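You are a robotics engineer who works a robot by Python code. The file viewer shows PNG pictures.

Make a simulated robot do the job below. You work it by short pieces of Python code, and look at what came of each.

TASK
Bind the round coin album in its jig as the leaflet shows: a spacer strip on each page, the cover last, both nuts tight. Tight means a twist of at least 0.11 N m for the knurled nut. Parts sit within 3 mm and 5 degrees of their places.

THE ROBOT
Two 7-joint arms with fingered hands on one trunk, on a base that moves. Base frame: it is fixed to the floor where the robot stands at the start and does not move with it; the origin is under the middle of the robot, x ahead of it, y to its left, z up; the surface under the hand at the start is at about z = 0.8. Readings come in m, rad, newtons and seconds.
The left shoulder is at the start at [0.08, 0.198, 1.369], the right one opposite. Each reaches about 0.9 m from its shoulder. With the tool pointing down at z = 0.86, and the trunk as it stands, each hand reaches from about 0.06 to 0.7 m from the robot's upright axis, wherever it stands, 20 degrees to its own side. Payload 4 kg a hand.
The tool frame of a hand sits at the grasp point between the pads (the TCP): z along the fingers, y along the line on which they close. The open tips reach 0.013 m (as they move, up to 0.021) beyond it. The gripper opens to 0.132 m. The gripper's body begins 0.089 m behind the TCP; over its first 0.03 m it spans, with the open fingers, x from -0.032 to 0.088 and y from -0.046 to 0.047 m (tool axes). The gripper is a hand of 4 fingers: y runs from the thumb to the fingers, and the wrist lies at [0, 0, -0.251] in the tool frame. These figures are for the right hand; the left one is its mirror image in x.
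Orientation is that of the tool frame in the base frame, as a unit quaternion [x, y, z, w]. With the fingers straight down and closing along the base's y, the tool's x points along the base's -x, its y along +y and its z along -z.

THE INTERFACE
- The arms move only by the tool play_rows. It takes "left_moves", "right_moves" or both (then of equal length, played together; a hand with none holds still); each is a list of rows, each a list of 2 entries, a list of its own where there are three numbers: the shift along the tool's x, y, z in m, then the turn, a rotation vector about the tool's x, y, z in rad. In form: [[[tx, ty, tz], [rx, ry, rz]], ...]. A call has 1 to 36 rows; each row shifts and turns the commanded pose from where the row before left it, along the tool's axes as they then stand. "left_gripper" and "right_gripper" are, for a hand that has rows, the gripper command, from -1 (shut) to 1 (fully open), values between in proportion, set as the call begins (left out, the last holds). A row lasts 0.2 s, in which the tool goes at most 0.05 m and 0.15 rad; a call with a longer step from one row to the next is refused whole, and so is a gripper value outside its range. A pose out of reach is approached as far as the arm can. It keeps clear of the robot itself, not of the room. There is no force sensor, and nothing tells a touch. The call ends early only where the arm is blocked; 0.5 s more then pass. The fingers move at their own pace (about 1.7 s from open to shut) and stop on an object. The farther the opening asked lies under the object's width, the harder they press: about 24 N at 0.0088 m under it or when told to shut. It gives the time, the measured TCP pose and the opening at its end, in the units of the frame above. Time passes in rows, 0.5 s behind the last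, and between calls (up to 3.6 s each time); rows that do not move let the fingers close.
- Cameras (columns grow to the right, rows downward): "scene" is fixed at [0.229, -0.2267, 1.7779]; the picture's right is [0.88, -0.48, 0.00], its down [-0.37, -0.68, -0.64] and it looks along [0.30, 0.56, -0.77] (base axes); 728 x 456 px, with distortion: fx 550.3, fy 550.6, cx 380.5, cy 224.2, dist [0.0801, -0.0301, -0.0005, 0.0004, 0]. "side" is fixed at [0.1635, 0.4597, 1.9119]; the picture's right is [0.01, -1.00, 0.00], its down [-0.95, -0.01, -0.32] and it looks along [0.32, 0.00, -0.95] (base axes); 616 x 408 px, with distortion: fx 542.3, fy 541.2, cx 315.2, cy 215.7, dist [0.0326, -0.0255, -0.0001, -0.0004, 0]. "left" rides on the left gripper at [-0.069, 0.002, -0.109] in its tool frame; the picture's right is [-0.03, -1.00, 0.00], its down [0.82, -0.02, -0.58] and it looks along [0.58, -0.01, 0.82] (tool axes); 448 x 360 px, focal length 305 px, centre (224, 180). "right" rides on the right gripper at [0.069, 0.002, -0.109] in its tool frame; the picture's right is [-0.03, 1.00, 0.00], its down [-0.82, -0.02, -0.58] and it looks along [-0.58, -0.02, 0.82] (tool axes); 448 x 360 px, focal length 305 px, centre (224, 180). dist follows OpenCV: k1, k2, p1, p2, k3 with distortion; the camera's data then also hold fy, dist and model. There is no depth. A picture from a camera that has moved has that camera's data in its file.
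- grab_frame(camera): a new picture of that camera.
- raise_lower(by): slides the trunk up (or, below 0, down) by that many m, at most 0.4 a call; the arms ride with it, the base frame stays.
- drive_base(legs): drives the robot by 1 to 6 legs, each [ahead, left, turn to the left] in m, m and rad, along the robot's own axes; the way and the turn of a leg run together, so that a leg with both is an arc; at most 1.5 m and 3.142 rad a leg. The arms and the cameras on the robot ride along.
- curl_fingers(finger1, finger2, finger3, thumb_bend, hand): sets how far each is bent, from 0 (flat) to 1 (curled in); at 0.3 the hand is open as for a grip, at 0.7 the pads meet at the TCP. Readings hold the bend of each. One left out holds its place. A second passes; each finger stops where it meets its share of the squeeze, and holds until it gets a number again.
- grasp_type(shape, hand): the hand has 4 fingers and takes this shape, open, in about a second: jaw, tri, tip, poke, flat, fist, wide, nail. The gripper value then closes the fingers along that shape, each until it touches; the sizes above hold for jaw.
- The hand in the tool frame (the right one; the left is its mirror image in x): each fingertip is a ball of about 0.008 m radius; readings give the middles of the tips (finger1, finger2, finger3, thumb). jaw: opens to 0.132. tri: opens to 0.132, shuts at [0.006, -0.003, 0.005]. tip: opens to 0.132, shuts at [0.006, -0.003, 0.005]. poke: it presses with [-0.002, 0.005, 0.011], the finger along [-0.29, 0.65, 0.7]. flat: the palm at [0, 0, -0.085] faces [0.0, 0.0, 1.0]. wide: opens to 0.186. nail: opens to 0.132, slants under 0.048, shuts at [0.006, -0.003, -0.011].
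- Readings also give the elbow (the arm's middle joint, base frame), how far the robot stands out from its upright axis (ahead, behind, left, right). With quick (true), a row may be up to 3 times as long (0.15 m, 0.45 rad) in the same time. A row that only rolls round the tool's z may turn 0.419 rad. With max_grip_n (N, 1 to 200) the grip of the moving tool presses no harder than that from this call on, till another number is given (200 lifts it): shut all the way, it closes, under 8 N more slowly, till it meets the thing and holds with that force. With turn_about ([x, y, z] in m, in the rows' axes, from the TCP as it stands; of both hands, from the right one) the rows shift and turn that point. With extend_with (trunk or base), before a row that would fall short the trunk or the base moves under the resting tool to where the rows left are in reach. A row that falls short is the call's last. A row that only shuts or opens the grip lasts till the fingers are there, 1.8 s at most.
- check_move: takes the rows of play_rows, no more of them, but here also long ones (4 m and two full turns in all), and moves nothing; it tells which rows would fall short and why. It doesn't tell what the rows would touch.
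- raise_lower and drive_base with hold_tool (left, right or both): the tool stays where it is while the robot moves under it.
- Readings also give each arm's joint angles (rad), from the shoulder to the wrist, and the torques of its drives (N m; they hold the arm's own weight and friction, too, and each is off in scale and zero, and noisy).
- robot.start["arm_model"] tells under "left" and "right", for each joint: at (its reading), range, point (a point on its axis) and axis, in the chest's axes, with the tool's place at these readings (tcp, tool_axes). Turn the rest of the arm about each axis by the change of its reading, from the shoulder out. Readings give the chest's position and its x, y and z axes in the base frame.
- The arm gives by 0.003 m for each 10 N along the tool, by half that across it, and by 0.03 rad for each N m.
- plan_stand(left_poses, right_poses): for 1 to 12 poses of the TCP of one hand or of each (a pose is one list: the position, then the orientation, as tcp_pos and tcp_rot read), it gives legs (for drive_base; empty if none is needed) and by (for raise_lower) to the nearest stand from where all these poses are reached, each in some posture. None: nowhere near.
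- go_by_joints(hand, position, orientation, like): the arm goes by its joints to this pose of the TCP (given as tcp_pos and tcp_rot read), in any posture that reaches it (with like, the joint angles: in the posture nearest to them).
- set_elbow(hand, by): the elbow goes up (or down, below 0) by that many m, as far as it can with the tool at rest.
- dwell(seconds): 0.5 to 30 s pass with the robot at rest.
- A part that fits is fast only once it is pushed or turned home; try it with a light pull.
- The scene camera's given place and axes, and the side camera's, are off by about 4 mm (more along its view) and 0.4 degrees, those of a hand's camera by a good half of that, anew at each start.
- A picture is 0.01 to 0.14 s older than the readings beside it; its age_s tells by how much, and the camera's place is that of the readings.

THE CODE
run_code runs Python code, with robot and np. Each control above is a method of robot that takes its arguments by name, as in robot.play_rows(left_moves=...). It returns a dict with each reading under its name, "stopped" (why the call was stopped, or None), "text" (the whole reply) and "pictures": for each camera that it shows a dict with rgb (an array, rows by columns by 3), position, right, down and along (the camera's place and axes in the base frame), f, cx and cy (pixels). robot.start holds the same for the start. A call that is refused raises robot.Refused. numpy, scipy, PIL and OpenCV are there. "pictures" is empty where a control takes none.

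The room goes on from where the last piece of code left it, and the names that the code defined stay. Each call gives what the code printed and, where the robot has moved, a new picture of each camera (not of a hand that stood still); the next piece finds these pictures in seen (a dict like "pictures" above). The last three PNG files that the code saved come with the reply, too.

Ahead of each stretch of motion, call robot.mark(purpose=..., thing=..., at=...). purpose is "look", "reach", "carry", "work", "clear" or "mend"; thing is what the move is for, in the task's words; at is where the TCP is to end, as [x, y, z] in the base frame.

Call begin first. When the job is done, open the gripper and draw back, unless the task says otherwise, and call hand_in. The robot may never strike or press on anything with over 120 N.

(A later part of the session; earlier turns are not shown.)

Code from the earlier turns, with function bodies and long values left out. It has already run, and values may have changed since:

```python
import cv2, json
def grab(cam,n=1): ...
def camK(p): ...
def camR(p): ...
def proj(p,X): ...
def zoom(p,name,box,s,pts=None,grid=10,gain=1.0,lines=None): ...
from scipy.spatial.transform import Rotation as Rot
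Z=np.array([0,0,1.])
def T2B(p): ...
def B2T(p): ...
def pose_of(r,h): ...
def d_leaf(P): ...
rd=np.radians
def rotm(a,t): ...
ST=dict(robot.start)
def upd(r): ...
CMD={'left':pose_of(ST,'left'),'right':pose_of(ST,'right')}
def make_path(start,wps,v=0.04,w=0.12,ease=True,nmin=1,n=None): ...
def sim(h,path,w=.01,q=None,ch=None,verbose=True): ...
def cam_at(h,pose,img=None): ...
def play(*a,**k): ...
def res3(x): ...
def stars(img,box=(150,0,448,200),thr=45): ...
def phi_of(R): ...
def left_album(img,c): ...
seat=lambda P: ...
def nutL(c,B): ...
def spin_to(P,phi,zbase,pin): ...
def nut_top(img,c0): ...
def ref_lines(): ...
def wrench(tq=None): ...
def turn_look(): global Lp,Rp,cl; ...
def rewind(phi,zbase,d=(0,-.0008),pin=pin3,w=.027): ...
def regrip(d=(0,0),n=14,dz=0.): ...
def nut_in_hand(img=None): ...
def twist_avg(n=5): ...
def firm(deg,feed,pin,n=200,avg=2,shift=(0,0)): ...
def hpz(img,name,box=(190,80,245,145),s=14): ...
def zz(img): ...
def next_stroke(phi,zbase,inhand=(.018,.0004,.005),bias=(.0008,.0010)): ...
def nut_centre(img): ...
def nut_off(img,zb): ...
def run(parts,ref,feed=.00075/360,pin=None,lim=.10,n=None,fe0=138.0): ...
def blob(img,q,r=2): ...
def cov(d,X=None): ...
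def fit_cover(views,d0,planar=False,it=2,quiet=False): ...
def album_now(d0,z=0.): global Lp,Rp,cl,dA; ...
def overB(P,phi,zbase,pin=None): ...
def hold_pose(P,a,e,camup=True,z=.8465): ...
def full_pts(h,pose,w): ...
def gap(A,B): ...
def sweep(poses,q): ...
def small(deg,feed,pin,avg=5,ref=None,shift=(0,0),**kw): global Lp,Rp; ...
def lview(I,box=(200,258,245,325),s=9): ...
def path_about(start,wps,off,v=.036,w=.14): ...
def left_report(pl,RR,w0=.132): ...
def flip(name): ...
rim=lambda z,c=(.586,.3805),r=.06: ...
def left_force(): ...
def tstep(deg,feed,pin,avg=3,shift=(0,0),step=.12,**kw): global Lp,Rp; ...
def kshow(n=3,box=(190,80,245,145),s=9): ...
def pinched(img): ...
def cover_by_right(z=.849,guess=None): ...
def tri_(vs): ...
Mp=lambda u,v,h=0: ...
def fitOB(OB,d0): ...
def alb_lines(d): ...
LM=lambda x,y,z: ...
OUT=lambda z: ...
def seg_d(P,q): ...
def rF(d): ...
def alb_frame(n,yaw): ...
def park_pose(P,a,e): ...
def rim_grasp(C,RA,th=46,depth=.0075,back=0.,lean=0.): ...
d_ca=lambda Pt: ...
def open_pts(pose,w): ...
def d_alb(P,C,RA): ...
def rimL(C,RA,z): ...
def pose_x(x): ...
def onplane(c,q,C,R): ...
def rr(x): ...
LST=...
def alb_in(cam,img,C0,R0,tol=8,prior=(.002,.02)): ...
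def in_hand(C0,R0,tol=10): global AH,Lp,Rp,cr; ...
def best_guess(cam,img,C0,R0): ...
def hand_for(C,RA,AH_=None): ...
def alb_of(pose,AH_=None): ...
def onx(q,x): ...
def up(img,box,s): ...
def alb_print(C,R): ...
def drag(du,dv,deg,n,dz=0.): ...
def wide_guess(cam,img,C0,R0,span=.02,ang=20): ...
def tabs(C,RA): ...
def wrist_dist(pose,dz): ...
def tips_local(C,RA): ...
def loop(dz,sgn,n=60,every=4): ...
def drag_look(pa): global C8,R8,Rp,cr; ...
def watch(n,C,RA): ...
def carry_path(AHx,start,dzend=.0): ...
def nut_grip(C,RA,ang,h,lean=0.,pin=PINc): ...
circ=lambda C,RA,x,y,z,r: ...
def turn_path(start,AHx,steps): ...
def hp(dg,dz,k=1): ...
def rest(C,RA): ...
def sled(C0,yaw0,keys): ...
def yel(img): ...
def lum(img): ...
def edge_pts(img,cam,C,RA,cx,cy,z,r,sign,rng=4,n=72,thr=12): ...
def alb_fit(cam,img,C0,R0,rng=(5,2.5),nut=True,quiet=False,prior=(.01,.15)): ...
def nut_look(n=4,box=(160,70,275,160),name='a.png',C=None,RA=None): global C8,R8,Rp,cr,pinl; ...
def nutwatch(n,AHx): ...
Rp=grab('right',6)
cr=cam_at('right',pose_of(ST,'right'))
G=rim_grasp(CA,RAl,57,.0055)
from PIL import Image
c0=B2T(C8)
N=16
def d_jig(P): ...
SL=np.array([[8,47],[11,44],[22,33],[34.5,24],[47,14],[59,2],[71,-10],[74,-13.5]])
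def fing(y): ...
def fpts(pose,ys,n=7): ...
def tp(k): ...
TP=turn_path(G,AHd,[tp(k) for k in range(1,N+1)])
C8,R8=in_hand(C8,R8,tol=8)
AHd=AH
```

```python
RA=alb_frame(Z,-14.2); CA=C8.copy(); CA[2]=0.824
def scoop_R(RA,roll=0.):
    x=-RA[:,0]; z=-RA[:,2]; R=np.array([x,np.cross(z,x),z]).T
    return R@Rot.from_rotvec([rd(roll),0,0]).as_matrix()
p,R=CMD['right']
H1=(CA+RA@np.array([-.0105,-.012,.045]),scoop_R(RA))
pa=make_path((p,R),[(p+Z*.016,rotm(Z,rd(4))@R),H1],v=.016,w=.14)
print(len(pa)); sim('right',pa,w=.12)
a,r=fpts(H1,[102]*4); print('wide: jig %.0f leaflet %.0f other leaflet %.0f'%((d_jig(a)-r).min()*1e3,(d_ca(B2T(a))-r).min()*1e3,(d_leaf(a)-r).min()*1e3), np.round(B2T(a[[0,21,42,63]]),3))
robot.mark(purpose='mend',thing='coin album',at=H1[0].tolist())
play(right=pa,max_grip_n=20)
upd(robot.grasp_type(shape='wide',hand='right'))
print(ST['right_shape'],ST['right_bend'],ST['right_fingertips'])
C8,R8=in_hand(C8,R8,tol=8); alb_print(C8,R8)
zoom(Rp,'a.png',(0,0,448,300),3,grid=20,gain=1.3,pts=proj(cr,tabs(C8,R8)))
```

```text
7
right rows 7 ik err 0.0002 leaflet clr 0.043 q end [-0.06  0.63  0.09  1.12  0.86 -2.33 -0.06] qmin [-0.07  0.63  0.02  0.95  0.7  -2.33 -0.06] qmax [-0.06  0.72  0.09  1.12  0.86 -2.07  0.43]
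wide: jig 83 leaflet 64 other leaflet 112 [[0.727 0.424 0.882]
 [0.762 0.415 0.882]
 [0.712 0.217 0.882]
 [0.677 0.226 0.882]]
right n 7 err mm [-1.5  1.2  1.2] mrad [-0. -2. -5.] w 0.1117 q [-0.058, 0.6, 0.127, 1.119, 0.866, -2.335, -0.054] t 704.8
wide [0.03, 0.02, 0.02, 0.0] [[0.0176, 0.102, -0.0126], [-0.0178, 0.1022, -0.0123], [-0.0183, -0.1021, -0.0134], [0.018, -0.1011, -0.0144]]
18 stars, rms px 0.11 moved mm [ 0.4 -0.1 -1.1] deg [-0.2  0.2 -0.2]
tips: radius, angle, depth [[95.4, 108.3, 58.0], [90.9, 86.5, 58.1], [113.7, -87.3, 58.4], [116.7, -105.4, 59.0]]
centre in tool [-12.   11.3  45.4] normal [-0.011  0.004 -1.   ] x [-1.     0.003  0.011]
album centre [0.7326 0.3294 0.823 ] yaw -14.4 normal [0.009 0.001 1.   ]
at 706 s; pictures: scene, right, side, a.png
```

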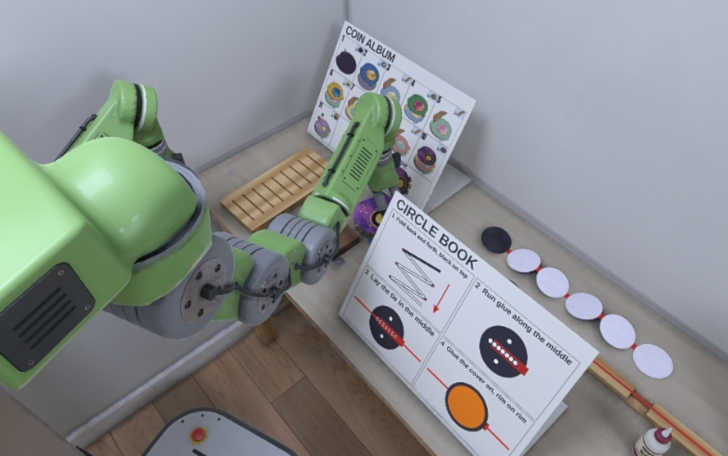

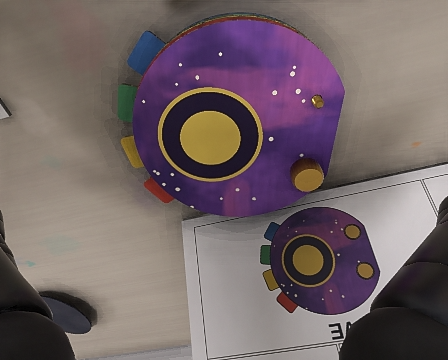

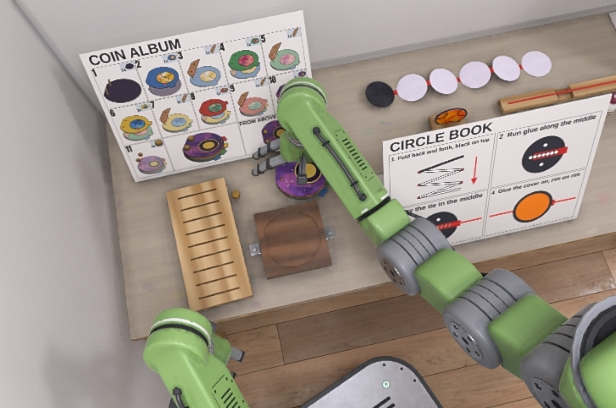

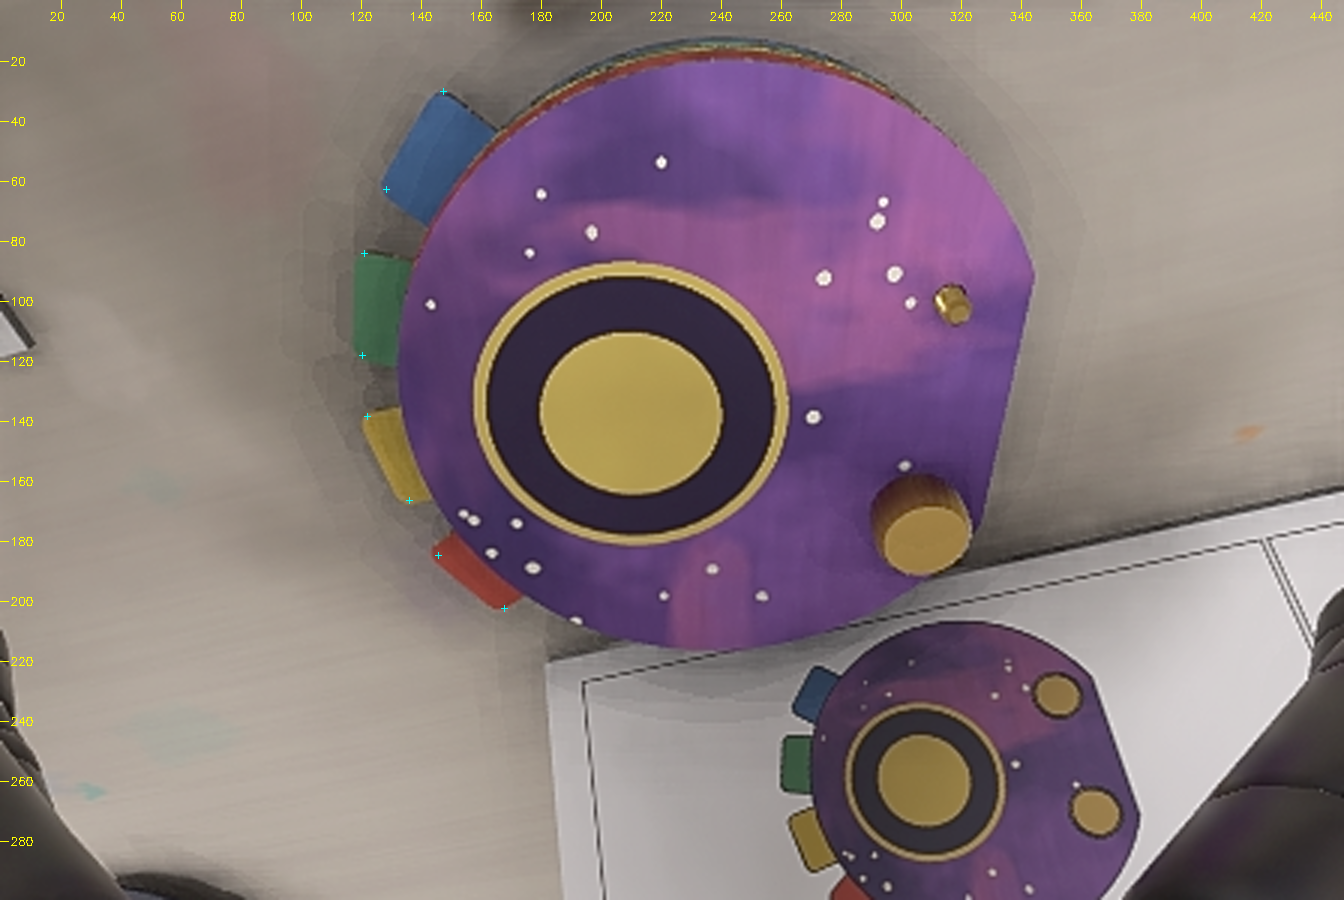

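```python
def ortho(cam,img,C,RA,z,box=(-85,-85,85,70),s=7,name='a.png',gain=1.3):
    xs=np.arange(box[0],box[2],1/s); ys=np.arange(box[3],box[1],-1/s); X,Y=np.meshgrid(xs,ys)
    P=C+np.stack([X,Y,np.full_like(X,z)],-1).reshape(-1,3)*1e-3@RA.T
    Xc=(P-cam['position'])@camR(cam).T; K,d=camK(cam); uv=(Xc[:,:2]/Xc[:,2:])*[K[0,0],K[1,1]]+[K[0,2],K[1,2]]
    if np.any(d): uv=proj(cam,P)
    uv=uv.reshape(X.shape+(2,)).astype(np.float32)
    a=cv2.remap(img['rgb'],uv[...,0],uv[...,1],cv2.INTER_CUBIC); a=np.ascontiguousarray(np.clip(255*(a/255.)**(1/gain),0,255).astype(np.uint8))
    for x in range(int(np.ceil(box[0]/10))*10,int(box[2]),10):
        u=int((x-box[0])*s); cv2.line(a,(u,0),(u,a.shape[0]),(255,255,255) if x else (0,255,255),1); cv2.putText(a,str(x),(u+2,12),0,.4,(255,255,0),1)
    for y in range(int(np.ceil(box[1]/10))*10,int(box[3]),10):
        v=int((box[3]-y)*s); cv2.line(a,(0,v),(a.shape[1],v),(255,255,255) if y else (0,255,255),1); cv2.putText(a,str(y),(2,v-2),0,.4,(255,255,0),1)
    Image.fromarray(a).save(name)
ortho(cr,Rp,C8,R8,0,box=(-65,15,65,65),s=10,name='a.png')
ortho(cr,Rp,C8,R8,-10.2,box=(-60,-85,60,-40),s=10,name='b.png')
ortho(cr,Rp,C8,R8,-15.3,box=(-60,-85,60,-40),s=10,name='c.png')
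```

```text
at 706 s; pictures: a.png, b.png, c.png
```

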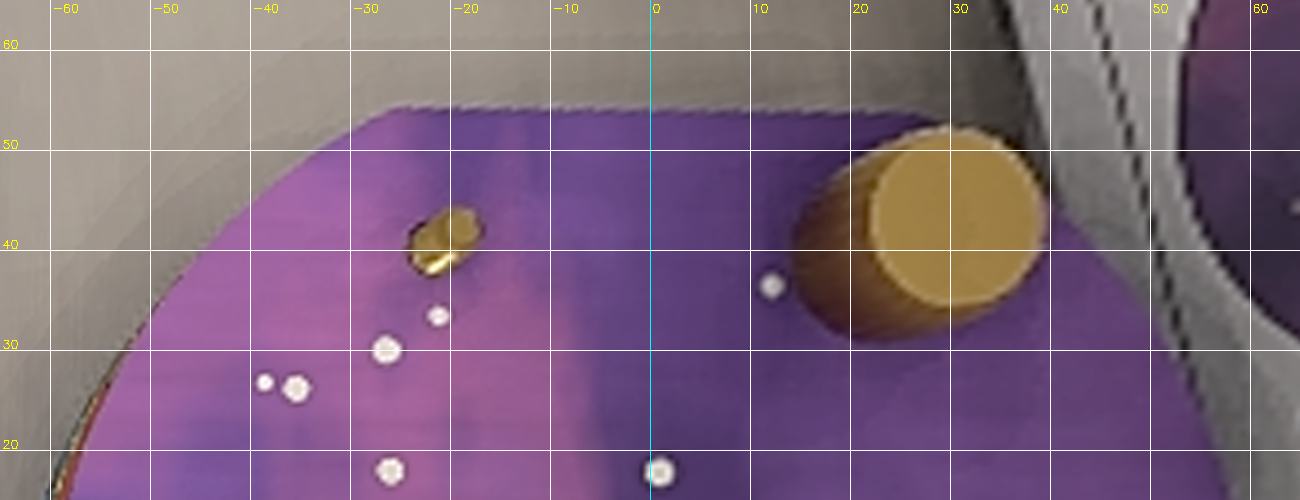

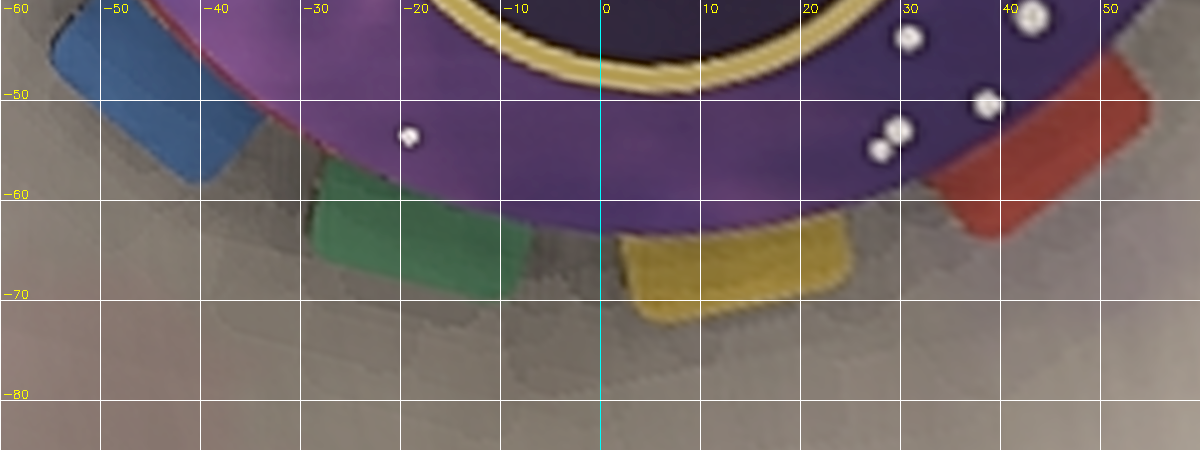

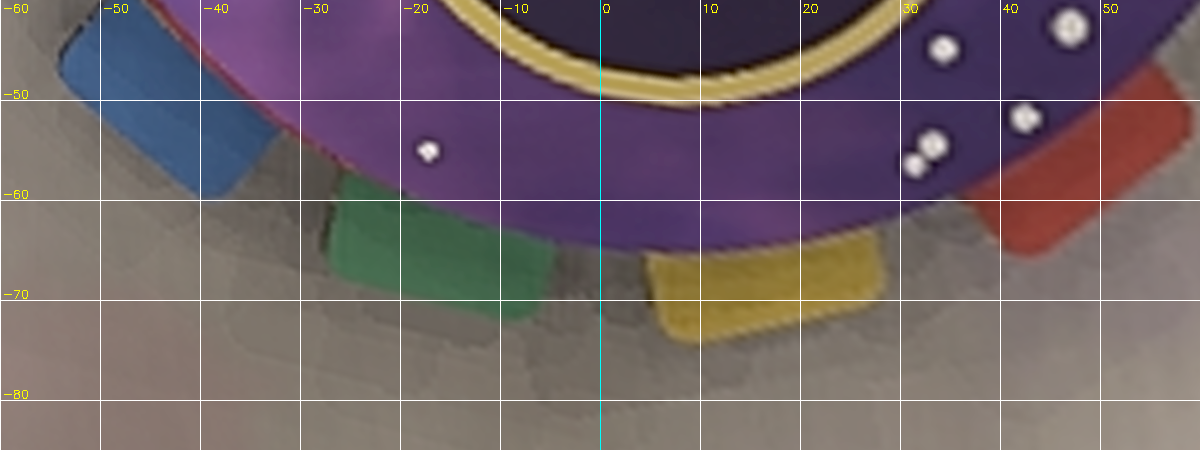

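```python
RA=alb_frame(Z,-14.3); CA=T2B([0.7324,0.3295,0.8238])
upd(robot.curl_fingers(finger3=.455,thumb_bend=.455,hand='right'))
print(ST['right_bend'],ST['right_fingertips'])
Rs=scoop_R(RA); L=lambda x,y,z:(CA+RA@np.array([x,y,z])*1e-3,Rs)
S0=L(-10,-35.6,18); S1=L(-10,-35.6,-4)
for po in(S0,S1,L(-10,-38.6,-11)):
    a,r=fpts(po,[102,102,48,48]); print('jig %.0f leaflet %.0f other %.0f'%((d_jig(a)-r).min()*1e3,(d_ca(B2T(a))-r).min()*1e3,(d_leaf(a)-r).min()*1e3))
pa=make_path(CMD['right'],[S0,S1],v=.014); sim('right',pa,w=.1)
robot.mark(purpose='mend',thing='coin album',at=S1[0].tolist())
play(right=pa)
C8,R8=in_hand(C8,R8,tol=8); alb_print(C8,R8); tips_local(C8,R8)
```

```text
[0.02, 0.01, 0.27, 0.12] [[0.018, 0.1019, -0.0127], [-0.0172, 0.1031, -0.0133], [-0.0179, -0.0774, 0.0039], [0.0196, -0.0809, 0.0025]]
jig 54 leaflet 55 other 117
jig 52 leaflet 45 other 126
jig 54 leaflet 42 other 127
right rows 6 ik err 0.0002 leaflet clr 0.021 q end [-0.02  0.58  0.05  1.1   0.75 -2.15 -0.21] qmin [-0.05  0.57  0.05  1.1   0.75 -2.32 -0.21] qmax [-0.02  0.6   0.12  1.14  0.85 -2.15 -0.08]
right n 6 err mm [-0.5  1.2 -0.6] mrad [ 0.  0. -5.] w 0.1678 q [-0.019, 0.562, 0.065, 1.114, 0.752, -2.157, -0.204] t 708.6
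18 stars, rms px 0.12 moved mm [1.1 0.8 0.2] deg [ 0.1  0.  -0. ]
tips: radius, angle, depth [[72.7, 114.0, 8.5], [67.7, 85.2, 9.5], [90.0, -86.0, -10.2], [118.9, -104.7, -6.4]]
centre in tool [-11.7  35.6  -4.1] normal [-0.009  0.003 -1.   ] x [-1.     0.003  0.009]
album centre [0.7337 0.3301 0.8233] yaw -14.4 normal [0.01  0.001 1.   ]
[[-29.6, 66.4, 8.5], [5.6, 67.5, 9.5], [6.2, -89.7, -10.2], [-30.1, -115.0, -6.4]]
at 709 s; pictures: scene, right, side
```

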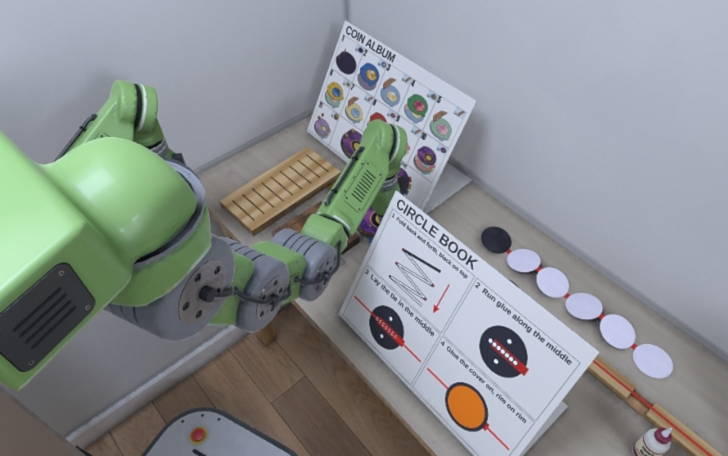

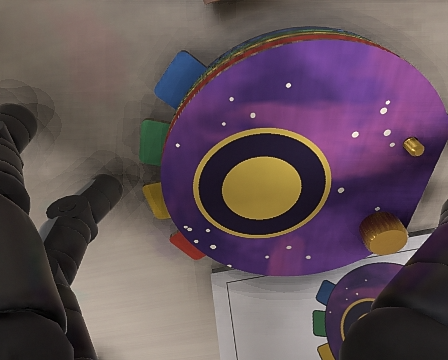

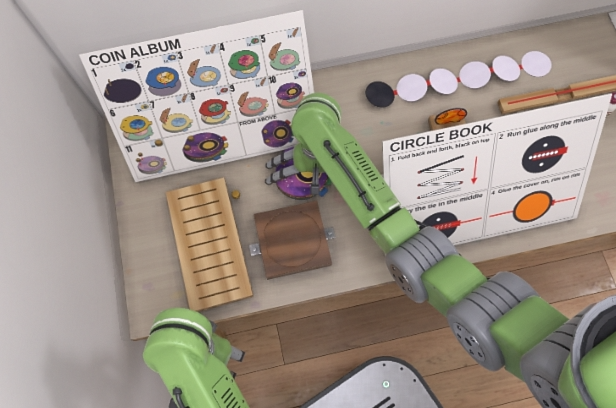

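```python
r=robot.grab_frame(camera='right'); upd(r); print(ST['time'],ST['right_shape'],ST['right_bend'],ST['right_fingertips']); tips_local(C8,R8)
print(r['text'][:1500])
Rp=grab('right',4); zoom(Rp,'a.png',(0,60,240,360),4,grid=20,gain=2.0)
```

```text
708.6 fingers [0.02, 0.01, 0.42, 0.14] [[0.018, 0.1019, -0.0127], [-0.0172, 0.1031, -0.0133], [-0.0181, -0.0542, 0.0059], [0.0181, -0.0796, 0.0017]]
[[-29.6, 66.4, 8.5], [5.6, 67.5, 9.5], [6.2, -89.7, -10.2], [-30.1, -115.0, -6.4]]
taken
at 709 s; pictures: a.png
```

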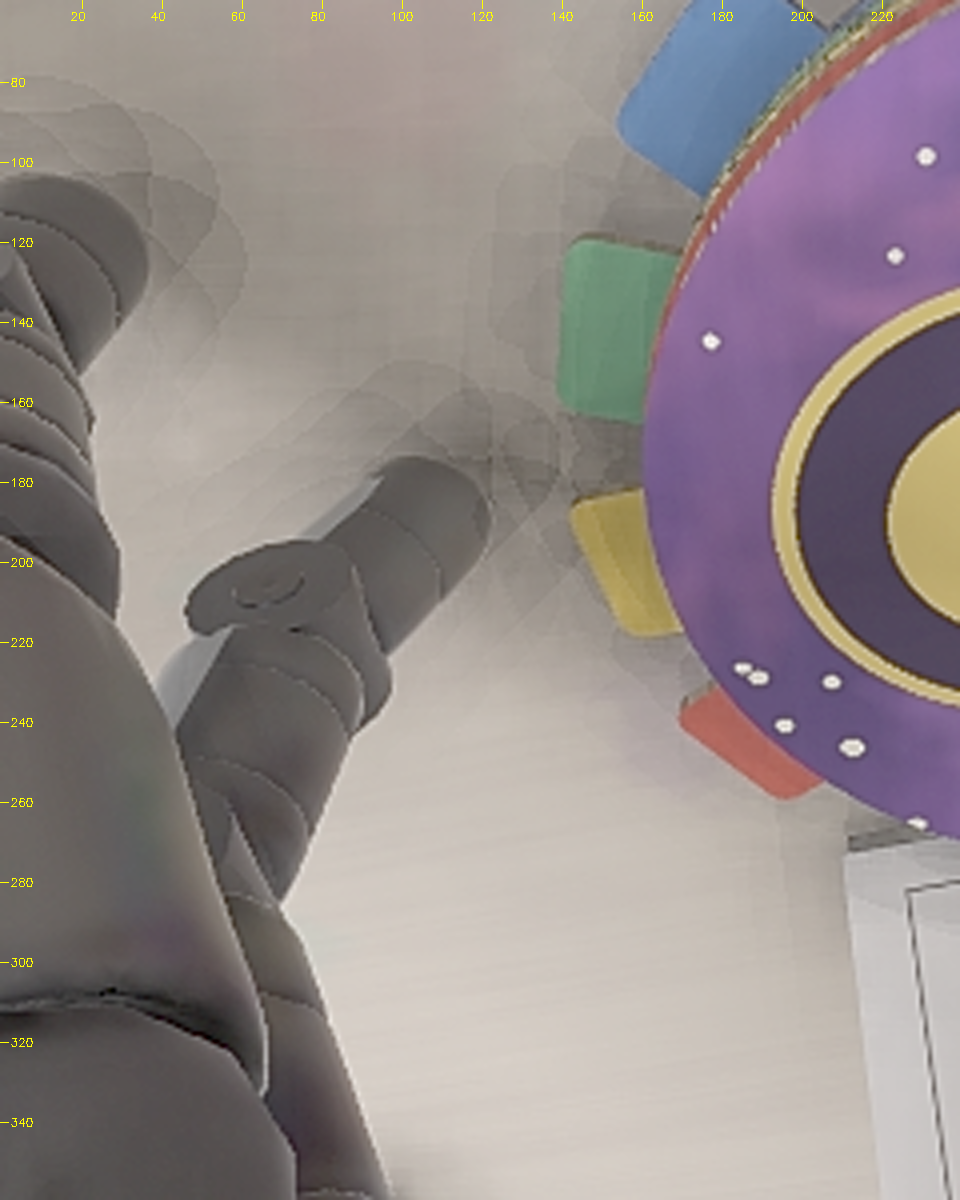

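```python
p,R=CMD['right']; pm,Rm=pose_of(ST,'right')
def move_local(d,roll=0.,about=None,RA_=None):
    "shift d (mm, album axes) and roll (deg, + lifts the tab side) about a tool point"
    p,R=CMD['right']; RA_=RA if RA_ is None else RA_; about=np.zeros(3) if about is None else np.array(about)
    Rn=R@Rot.from_rotvec([rd(roll),0,0]).as_matrix(); return p+R@about-Rn@about+RA_@np.array(d)*1e-3,Rn
S2=move_local([2,-3.4,-6.1],roll=.7,about=[-.018,-.042,.005])
t=np.array(ST['right_fingertips']); print(np.round(((t@S2[1].T+S2[0]+(pm-p)-C8)@R8)*1e3,1))
```

```text
[[ -28.    63.2    0.7]
 [   7.2   64.4    1.6]
 [   8.5  -93.1  -16.1]
 [ -27.7 -118.5  -12. ]]
at 709 s; pictures: none, as the robot has not moved
```

```python
robot.mark(purpose='mend',thing='coin album',at=S2[0].tolist())
play(right=make_path(CMD['right'],[S2],v=.004))
upd(robot.curl_fingers(finger3=.505,hand='right'))
def look(tol=8,z=True):
    global C8,R8
    print(ST['time'],ST['right_bend'],ST['right_fingertips'],np.round(ST['right_joint torques'],2))
    C8,R8=in_hand(C8,R8,tol=tol); C8,R8=alb_in(cr,Rp,C8,R8,tol=4,prior=(.005,.1)); alb_print(C8,R8); print('tilt %.1f'%np.degrees(np.arccos(R8[2,2]))); tips_local(C8,R8)
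    if z: zoom(Rp,'a.png',(0,20,448,330),3,grid=20,gain=1.6)
look()
```

```text
right n 2 err mm [ 0.6  1.1 -0.5] mrad [-3. -4. -5.] w 0.1671 q [-0.017, 0.574, 0.051, 1.093, 0.721, -2.128, -0.227] t 709.5
710.6 [0.02, 0.01, 0.51, 0.15] [[0.018, 0.1019, -0.0127], [-0.0172, 0.1031, -0.0133], [-0.0183, -0.0388, 0.0057], [0.0175, -0.0789, 0.0027]] [ 0.13 19.87 11.79  9.76  0.2   0.14  0.06]
18 stars, rms px 0.12 moved mm [-0.1  1.4 -0.4] deg [-0.1  0.  -0.8]
tips: radius, angle, depth [[67.1, 114.0, 1.2], [63.4, 82.9, 2.2], [79.9, -82.0, -15.3], [122.1, -101.4, -12.4]]
centre in tool [ -8.5  40.3 -10.5] normal [-0.014 -0.01  -1.   ] x [-1.    -0.013  0.014]
18 stars, rms px 0.12 moved mm [-0. -0.  0.] deg [-0.  0. -0.]
album centre [0.7336 0.3316 0.8229] yaw -15.2 normal [0.011 0.001 1.   ]
tilt 0.6
[[-27.3, 61.2, 1.2], [7.9, 62.9, 2.3], [11.1, -79.1, -15.3], [-24.2, -119.7, -12.4]]
at 711 s; pictures: scene, right, side, a.png
```

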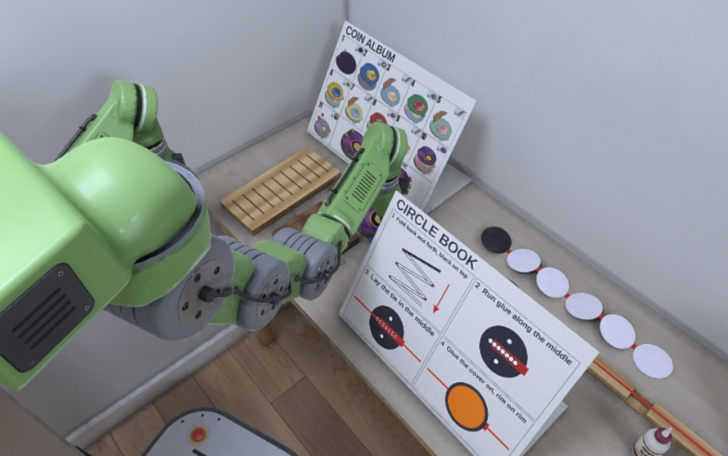

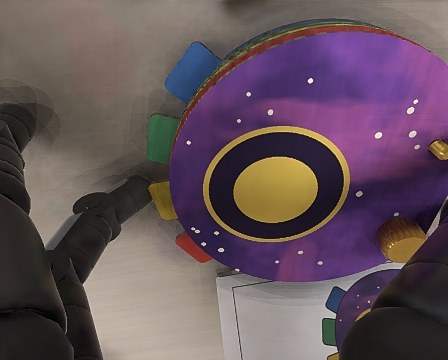

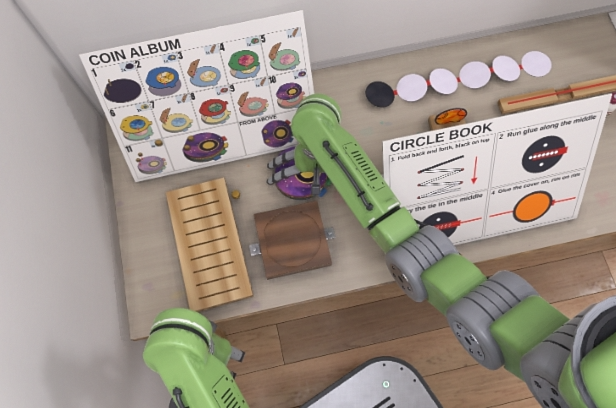

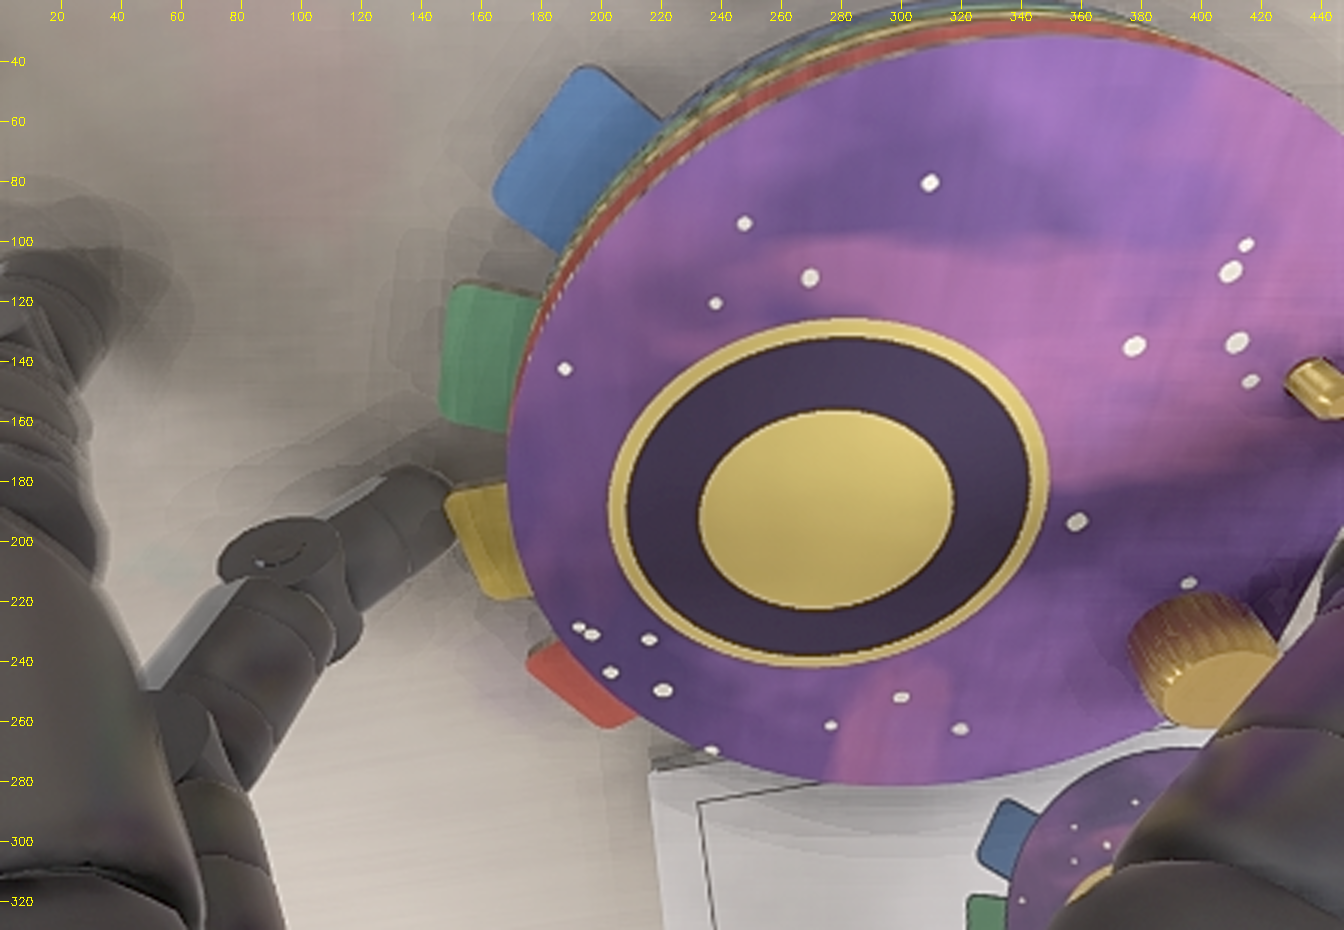

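```python
upd(robot.curl_fingers(finger3=.535,hand='right'))
look(tol=12)
```

```text
716.3 [0.01, 0.01, 0.53, 0.31] [[0.0176, 0.1029, -0.0125], [-0.0172, 0.1031, -0.0133], [-0.0175, -0.037, 0.0047], [0.0188, -0.0662, 0.0054]] [ 0.32 19.44 11.29  9.15 -0.29 -0.24  0.14]
11 stars, rms px 2.83 moved mm [ 1.6  2.8 -0.9] deg [-0.1 -0.3 -3.9]
tips: radius, angle, depth [[66.3, 119.0, 2.4], [61.0, 87.7, 3.5], [80.0, -79.7, -13.7], [112.5, -100.0, -14.6]]
centre in tool [-9.7 42.6 -9.5] normal [-0.009 -0.005 -1.   ] x [-0.997 -0.081  0.009]
18 stars, rms px 0.12 moved mm [-0.  -0.   0.1] deg [0.1 0.1 0.1]
album centre [0.7352 0.3343 0.8221] yaw -19.0 normal [0.008 0.001 1.   ]
tilt 0.5
[[-32.1, 58.0, 2.1], [2.6, 61.0, 3.3], [14.3, -78.7, -13.7], [-19.6, -110.7, -14.6]]
at 717 s; pictures: scene, right, side, a.png
```

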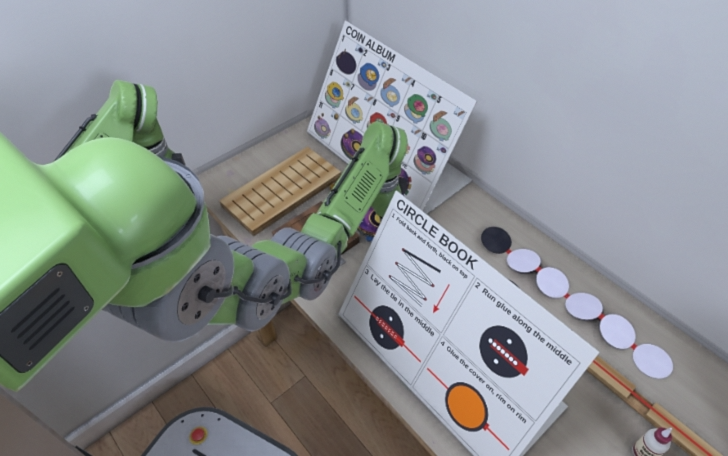

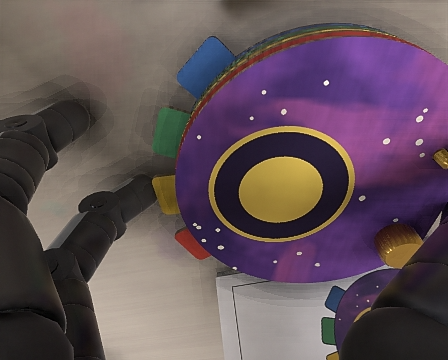

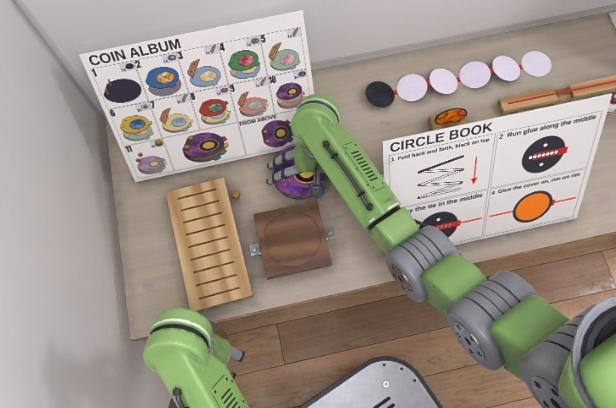

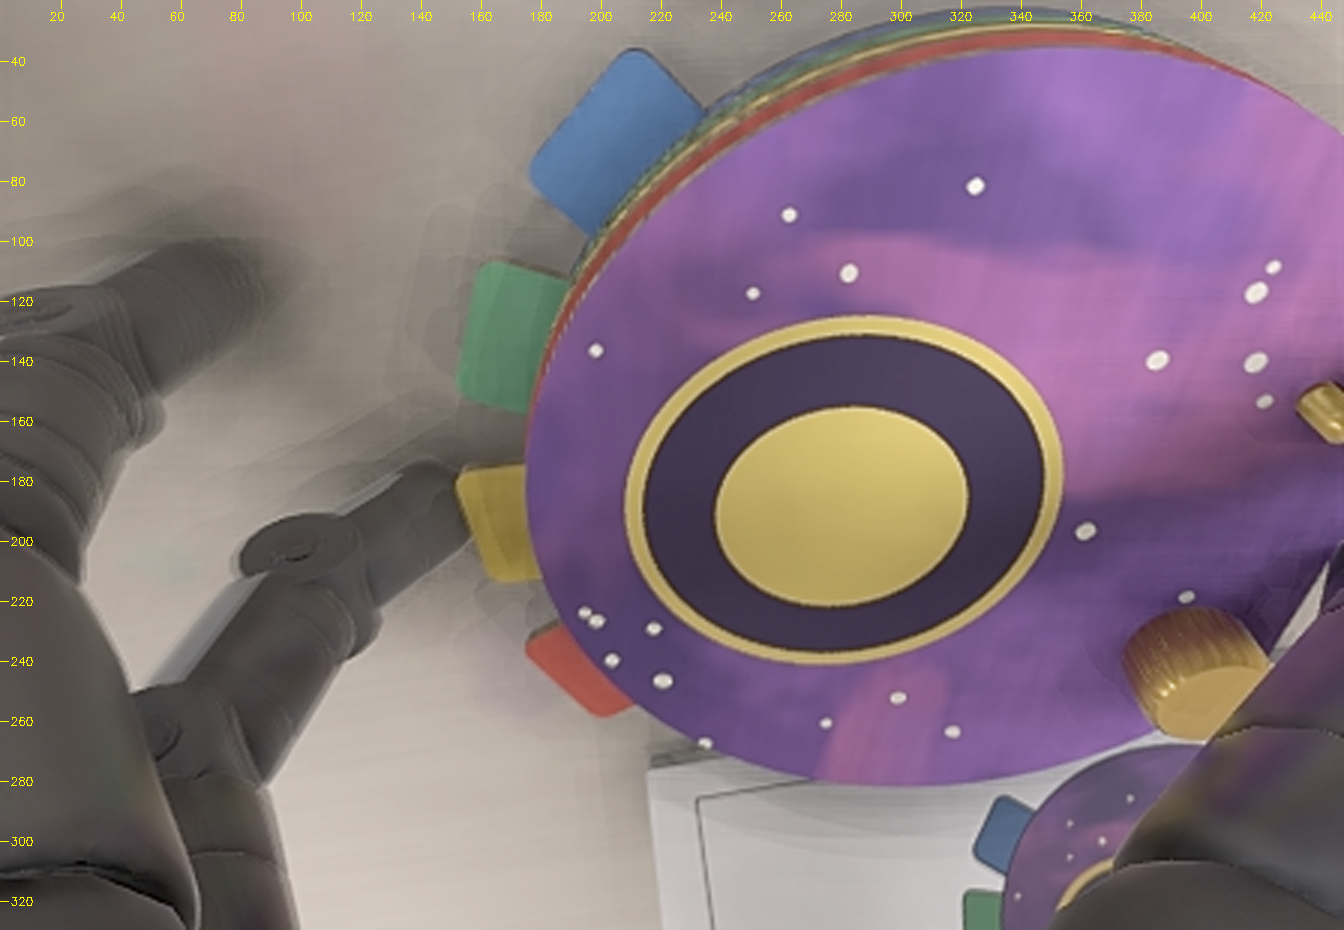

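```python
upd(robot.dwell(seconds=.5))
look(tol=12)
p,R=pose_of(ST,'right'); print('tips table',np.round(B2T(np.array(ST['right_fingertips'])@R.T+p),4), 'err',np.round((p-CMD['right'][0])@R*1e3,1),np.round(Rot.from_matrix(CMD['right'][1].T@R).as_rotvec()*1e3))
ortho(cr,Rp,C8,R8,-10.2,box=(-60,-95,60,-40),s=10,name='b.png')
```

```text
721.2 [0.02, 0.01, 0.54, 0.42] [[0.0178, 0.1015, -0.0134], [-0.0172, 0.1031, -0.0133], [-0.0183, -0.0345, 0.0053], [0.0183, -0.0454, 0.0038]] [ 0.36 19.64 11.68  9.4   0.01  0.1   0.05]
18 stars, rms px 2.79 moved mm [ 1.5 -1.4  1.1] deg [-0.4  0.  -2.5]
tips: radius, angle, depth [[65.8, 122.7, 1.8], [61.2, 91.0, 2.1], [77.2, -77.4, -15.8], [92.4, -101.4, -14.7]]
centre in tool [-10.8  42.3 -11. ] normal [-0.01  -0.005 -1.   ] x [-0.993 -0.121  0.011]
18 stars, rms px 0.12 moved mm [ 0. -0.  0.] deg [ 0.1 -0.  -0. ]
album centre [0.7367 0.3329 0.8232] yaw -21.5 normal [0.008 0.006 1.   ]
tilt 0.6
[[-35.6, 55.4, 1.8], [-1.1, 61.2, 2.0], [16.8, -75.4, -15.8], [-18.2, -90.6, -14.6]]
tips table [[0.7239 0.3974 0.8247]
 [0.7582 0.3902 0.8247]
 [0.7246 0.2565 0.8081]
 [0.6865 0.2551 0.8096]] err [-0.4  0.9  0.4] [ 2. -4.  5.]
at 722 s; pictures: scene, right, side, a.png, b.png
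```

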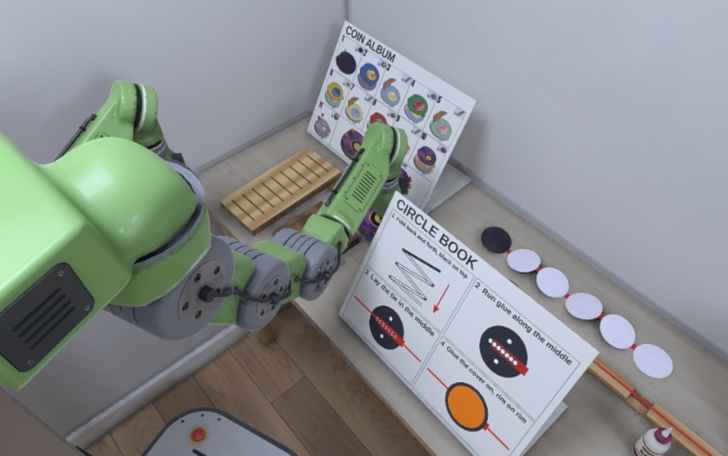

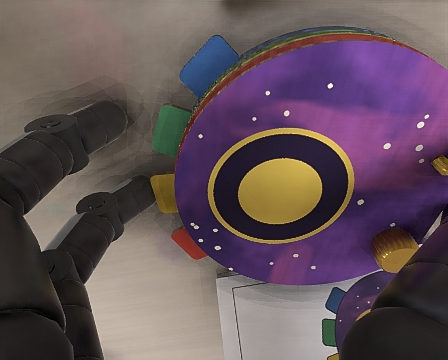

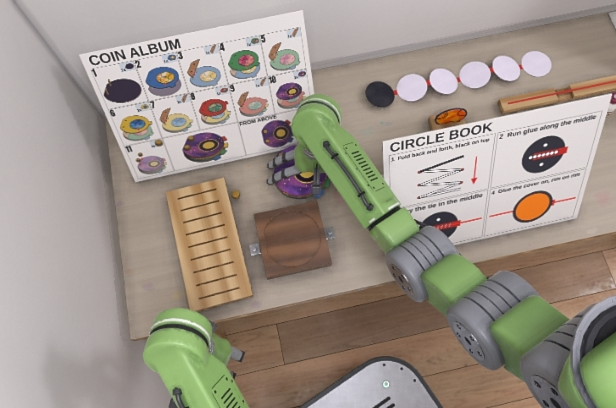

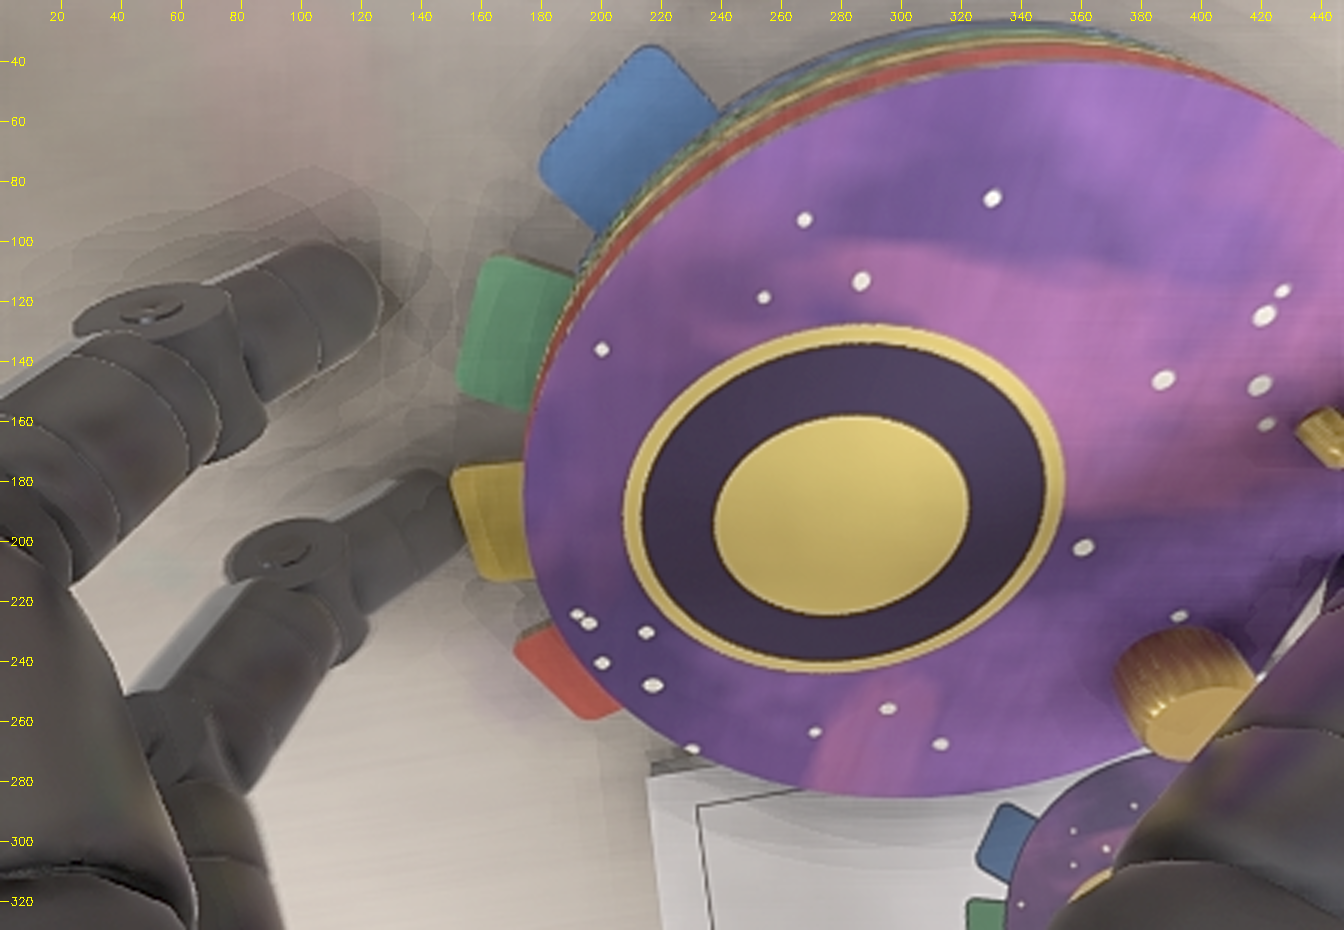

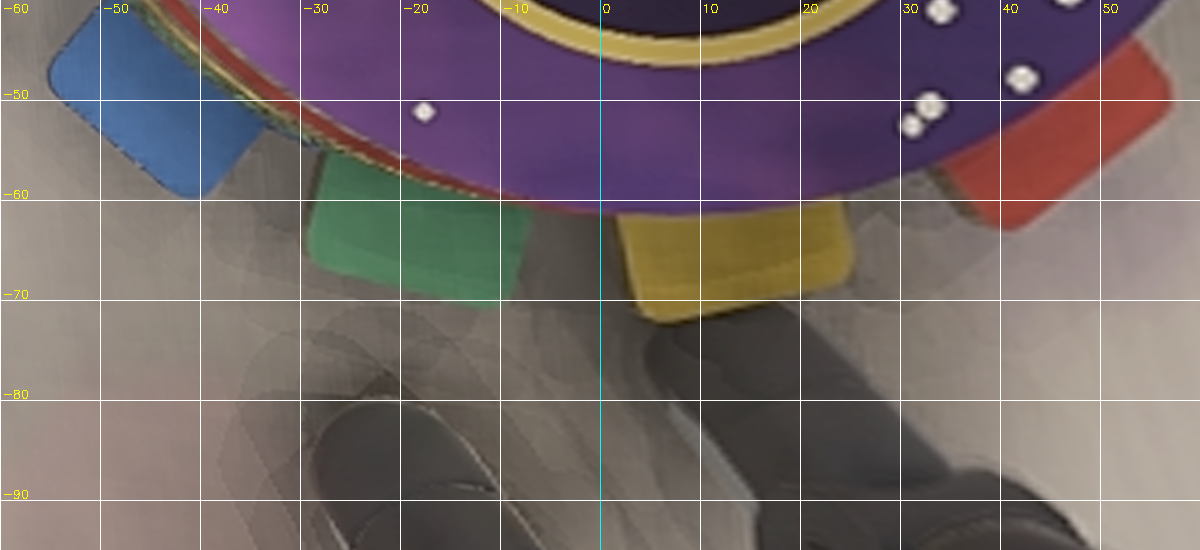

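```python
RA=alb_frame(Z,-21.8); CA=T2B([0.7367,0.3329,0.8238])
PV=CA+RA@np.array([0,.054,-.0255]); AX=-RA[:,0]     # turning about AX lifts the tab side
def about(pose,P,Rr): return P+Rr@(pose[0]-P),Rr@pose[1]
S3=about(CMD['right'],CA+RA@np.array([0,.054,0]),rotm(AX,rd(-.5)))
print(np.round((rotm(AX,rd(8))@(RA@np.array([0,-.124,0])))[2],4))
pa=[about(S3,PV,rotm(AX,rd(a))) for a in(1,3,5.5,8)]
sim('right',pa,w=.1)
robot.mark(purpose='mend',thing='coin album',at=pa[-1][0].tolist())
play(right=[S3])
upd(robot.curl_fingers(finger3=.565,hand='right')); print(ST['right_bend'],ST['right_fingertips'])
play(right=pa)
def look2(guess,span=.008,ang=6):
    global C8,R8,Rp,cr,AH
    Rp=grab('right',1); po=pose_of(ST,'right'); cr=cam_at('right',po)
    print(ST['time'],ST['right_bend'],ST['right_fingertips'],np.round(ST['right_joint torques'],2))
    best=None
    for g in guess:
        C,Rr=wide_guess(cr,Rp,*g,span=span,ang=ang)
        import io,contextlib
        with contextlib.redirect_stdout(io.StringIO()):
            for tol in(10,6,3): C,Rr=alb_in(cr,Rp,C,Rr,tol=tol,prior=(.005,.15))
        S=stars(Rp); sc=np.minimum(np.linalg.norm(proj(cr,C+LST@Rr.T)[:,None]-S[None],axis=2).min(1),3).sum()
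        if best is None or sc<best[0]: best=(sc,C,Rr)
    C8,R8=alb_in(cr,Rp,*best[1:],tol=3,prior=(.005,.15)); AH=(po[1].T@(C8-po[0]),po[1].T@R8)
    alb_print(C8,R8); print('tilt %.1f'%np.degrees(np.arccos(R8[2,2])),'pivot',np.round(B2T(C8+R8@np.array([0,.054,-.0255])),4)); tips_local(C8,R8)
    zoom(Rp,'a.png',(0,0,448,330),3,grid=20,gain=1.6)
look2([about((CA,RA),PV,rotm(AX,rd(a))) for a in(0,8)])
```

```text
0.0173
right rows 4 ik err 0.0001 leaflet clr 0.020 q end [-0.07  0.7   0.02  0.94  0.67 -2.2  -0.15] qmin [-0.07  0.6   0.02  0.94  0.67 -2.2  -0.22] qmax [-0.02  0.7   0.04  1.07  0.72 -2.13 -0.15]
right n 1 err mm [-0.4  0.8  1.2] mrad [-3. -2. -7.] w 0.132 q [-0.016, 0.569, 0.052, 1.098, 0.726, -2.126, -0.227] t 722.7
[0.01, 0.0, 0.6, 0.42] [[0.0177, 0.1029, -0.0132], [-0.0181, 0.1042, -0.0142], [-0.0181, -0.0247, 0.0043], [0.0183, -0.0454, 0.0038]]
right n 4 err mm [0.2 0.6 1.8] mrad [21. -7. -3.] w 0.1322 q [-0.058, 0.665, 0.045, 0.981, 0.702, -2.22, -0.143] t 725.5
725.5 [0.01, 0.0, 0.56, 0.42] [[0.0177, 0.1029, -0.0132], [-0.0181, 0.1042, -0.0142], [-0.0182, -0.0309, 0.0049], [0.0183, -0.0454, 0.0038]] [-0.64 18.41 10.61  7.28  0.06 -0.08  0.17]
2 stars, rms px 0.00 moved mm [0. 0. 0.] deg [0. 0. 0.]
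album centre [0.7277 0.3258 0.8245] yaw -14.2 normal [-0.015  0.01   1.   ]
tilt 1.0 pivot [0.7414 0.3779 0.7987]
[[-21.1, 73.2, 5.0], [14.7, 74.5, 4.7], [14.1, -61.9, 1.1], [-22.4, -76.0, 5.1]]
at 726 s; pictures: scene, right, side, a.png
```

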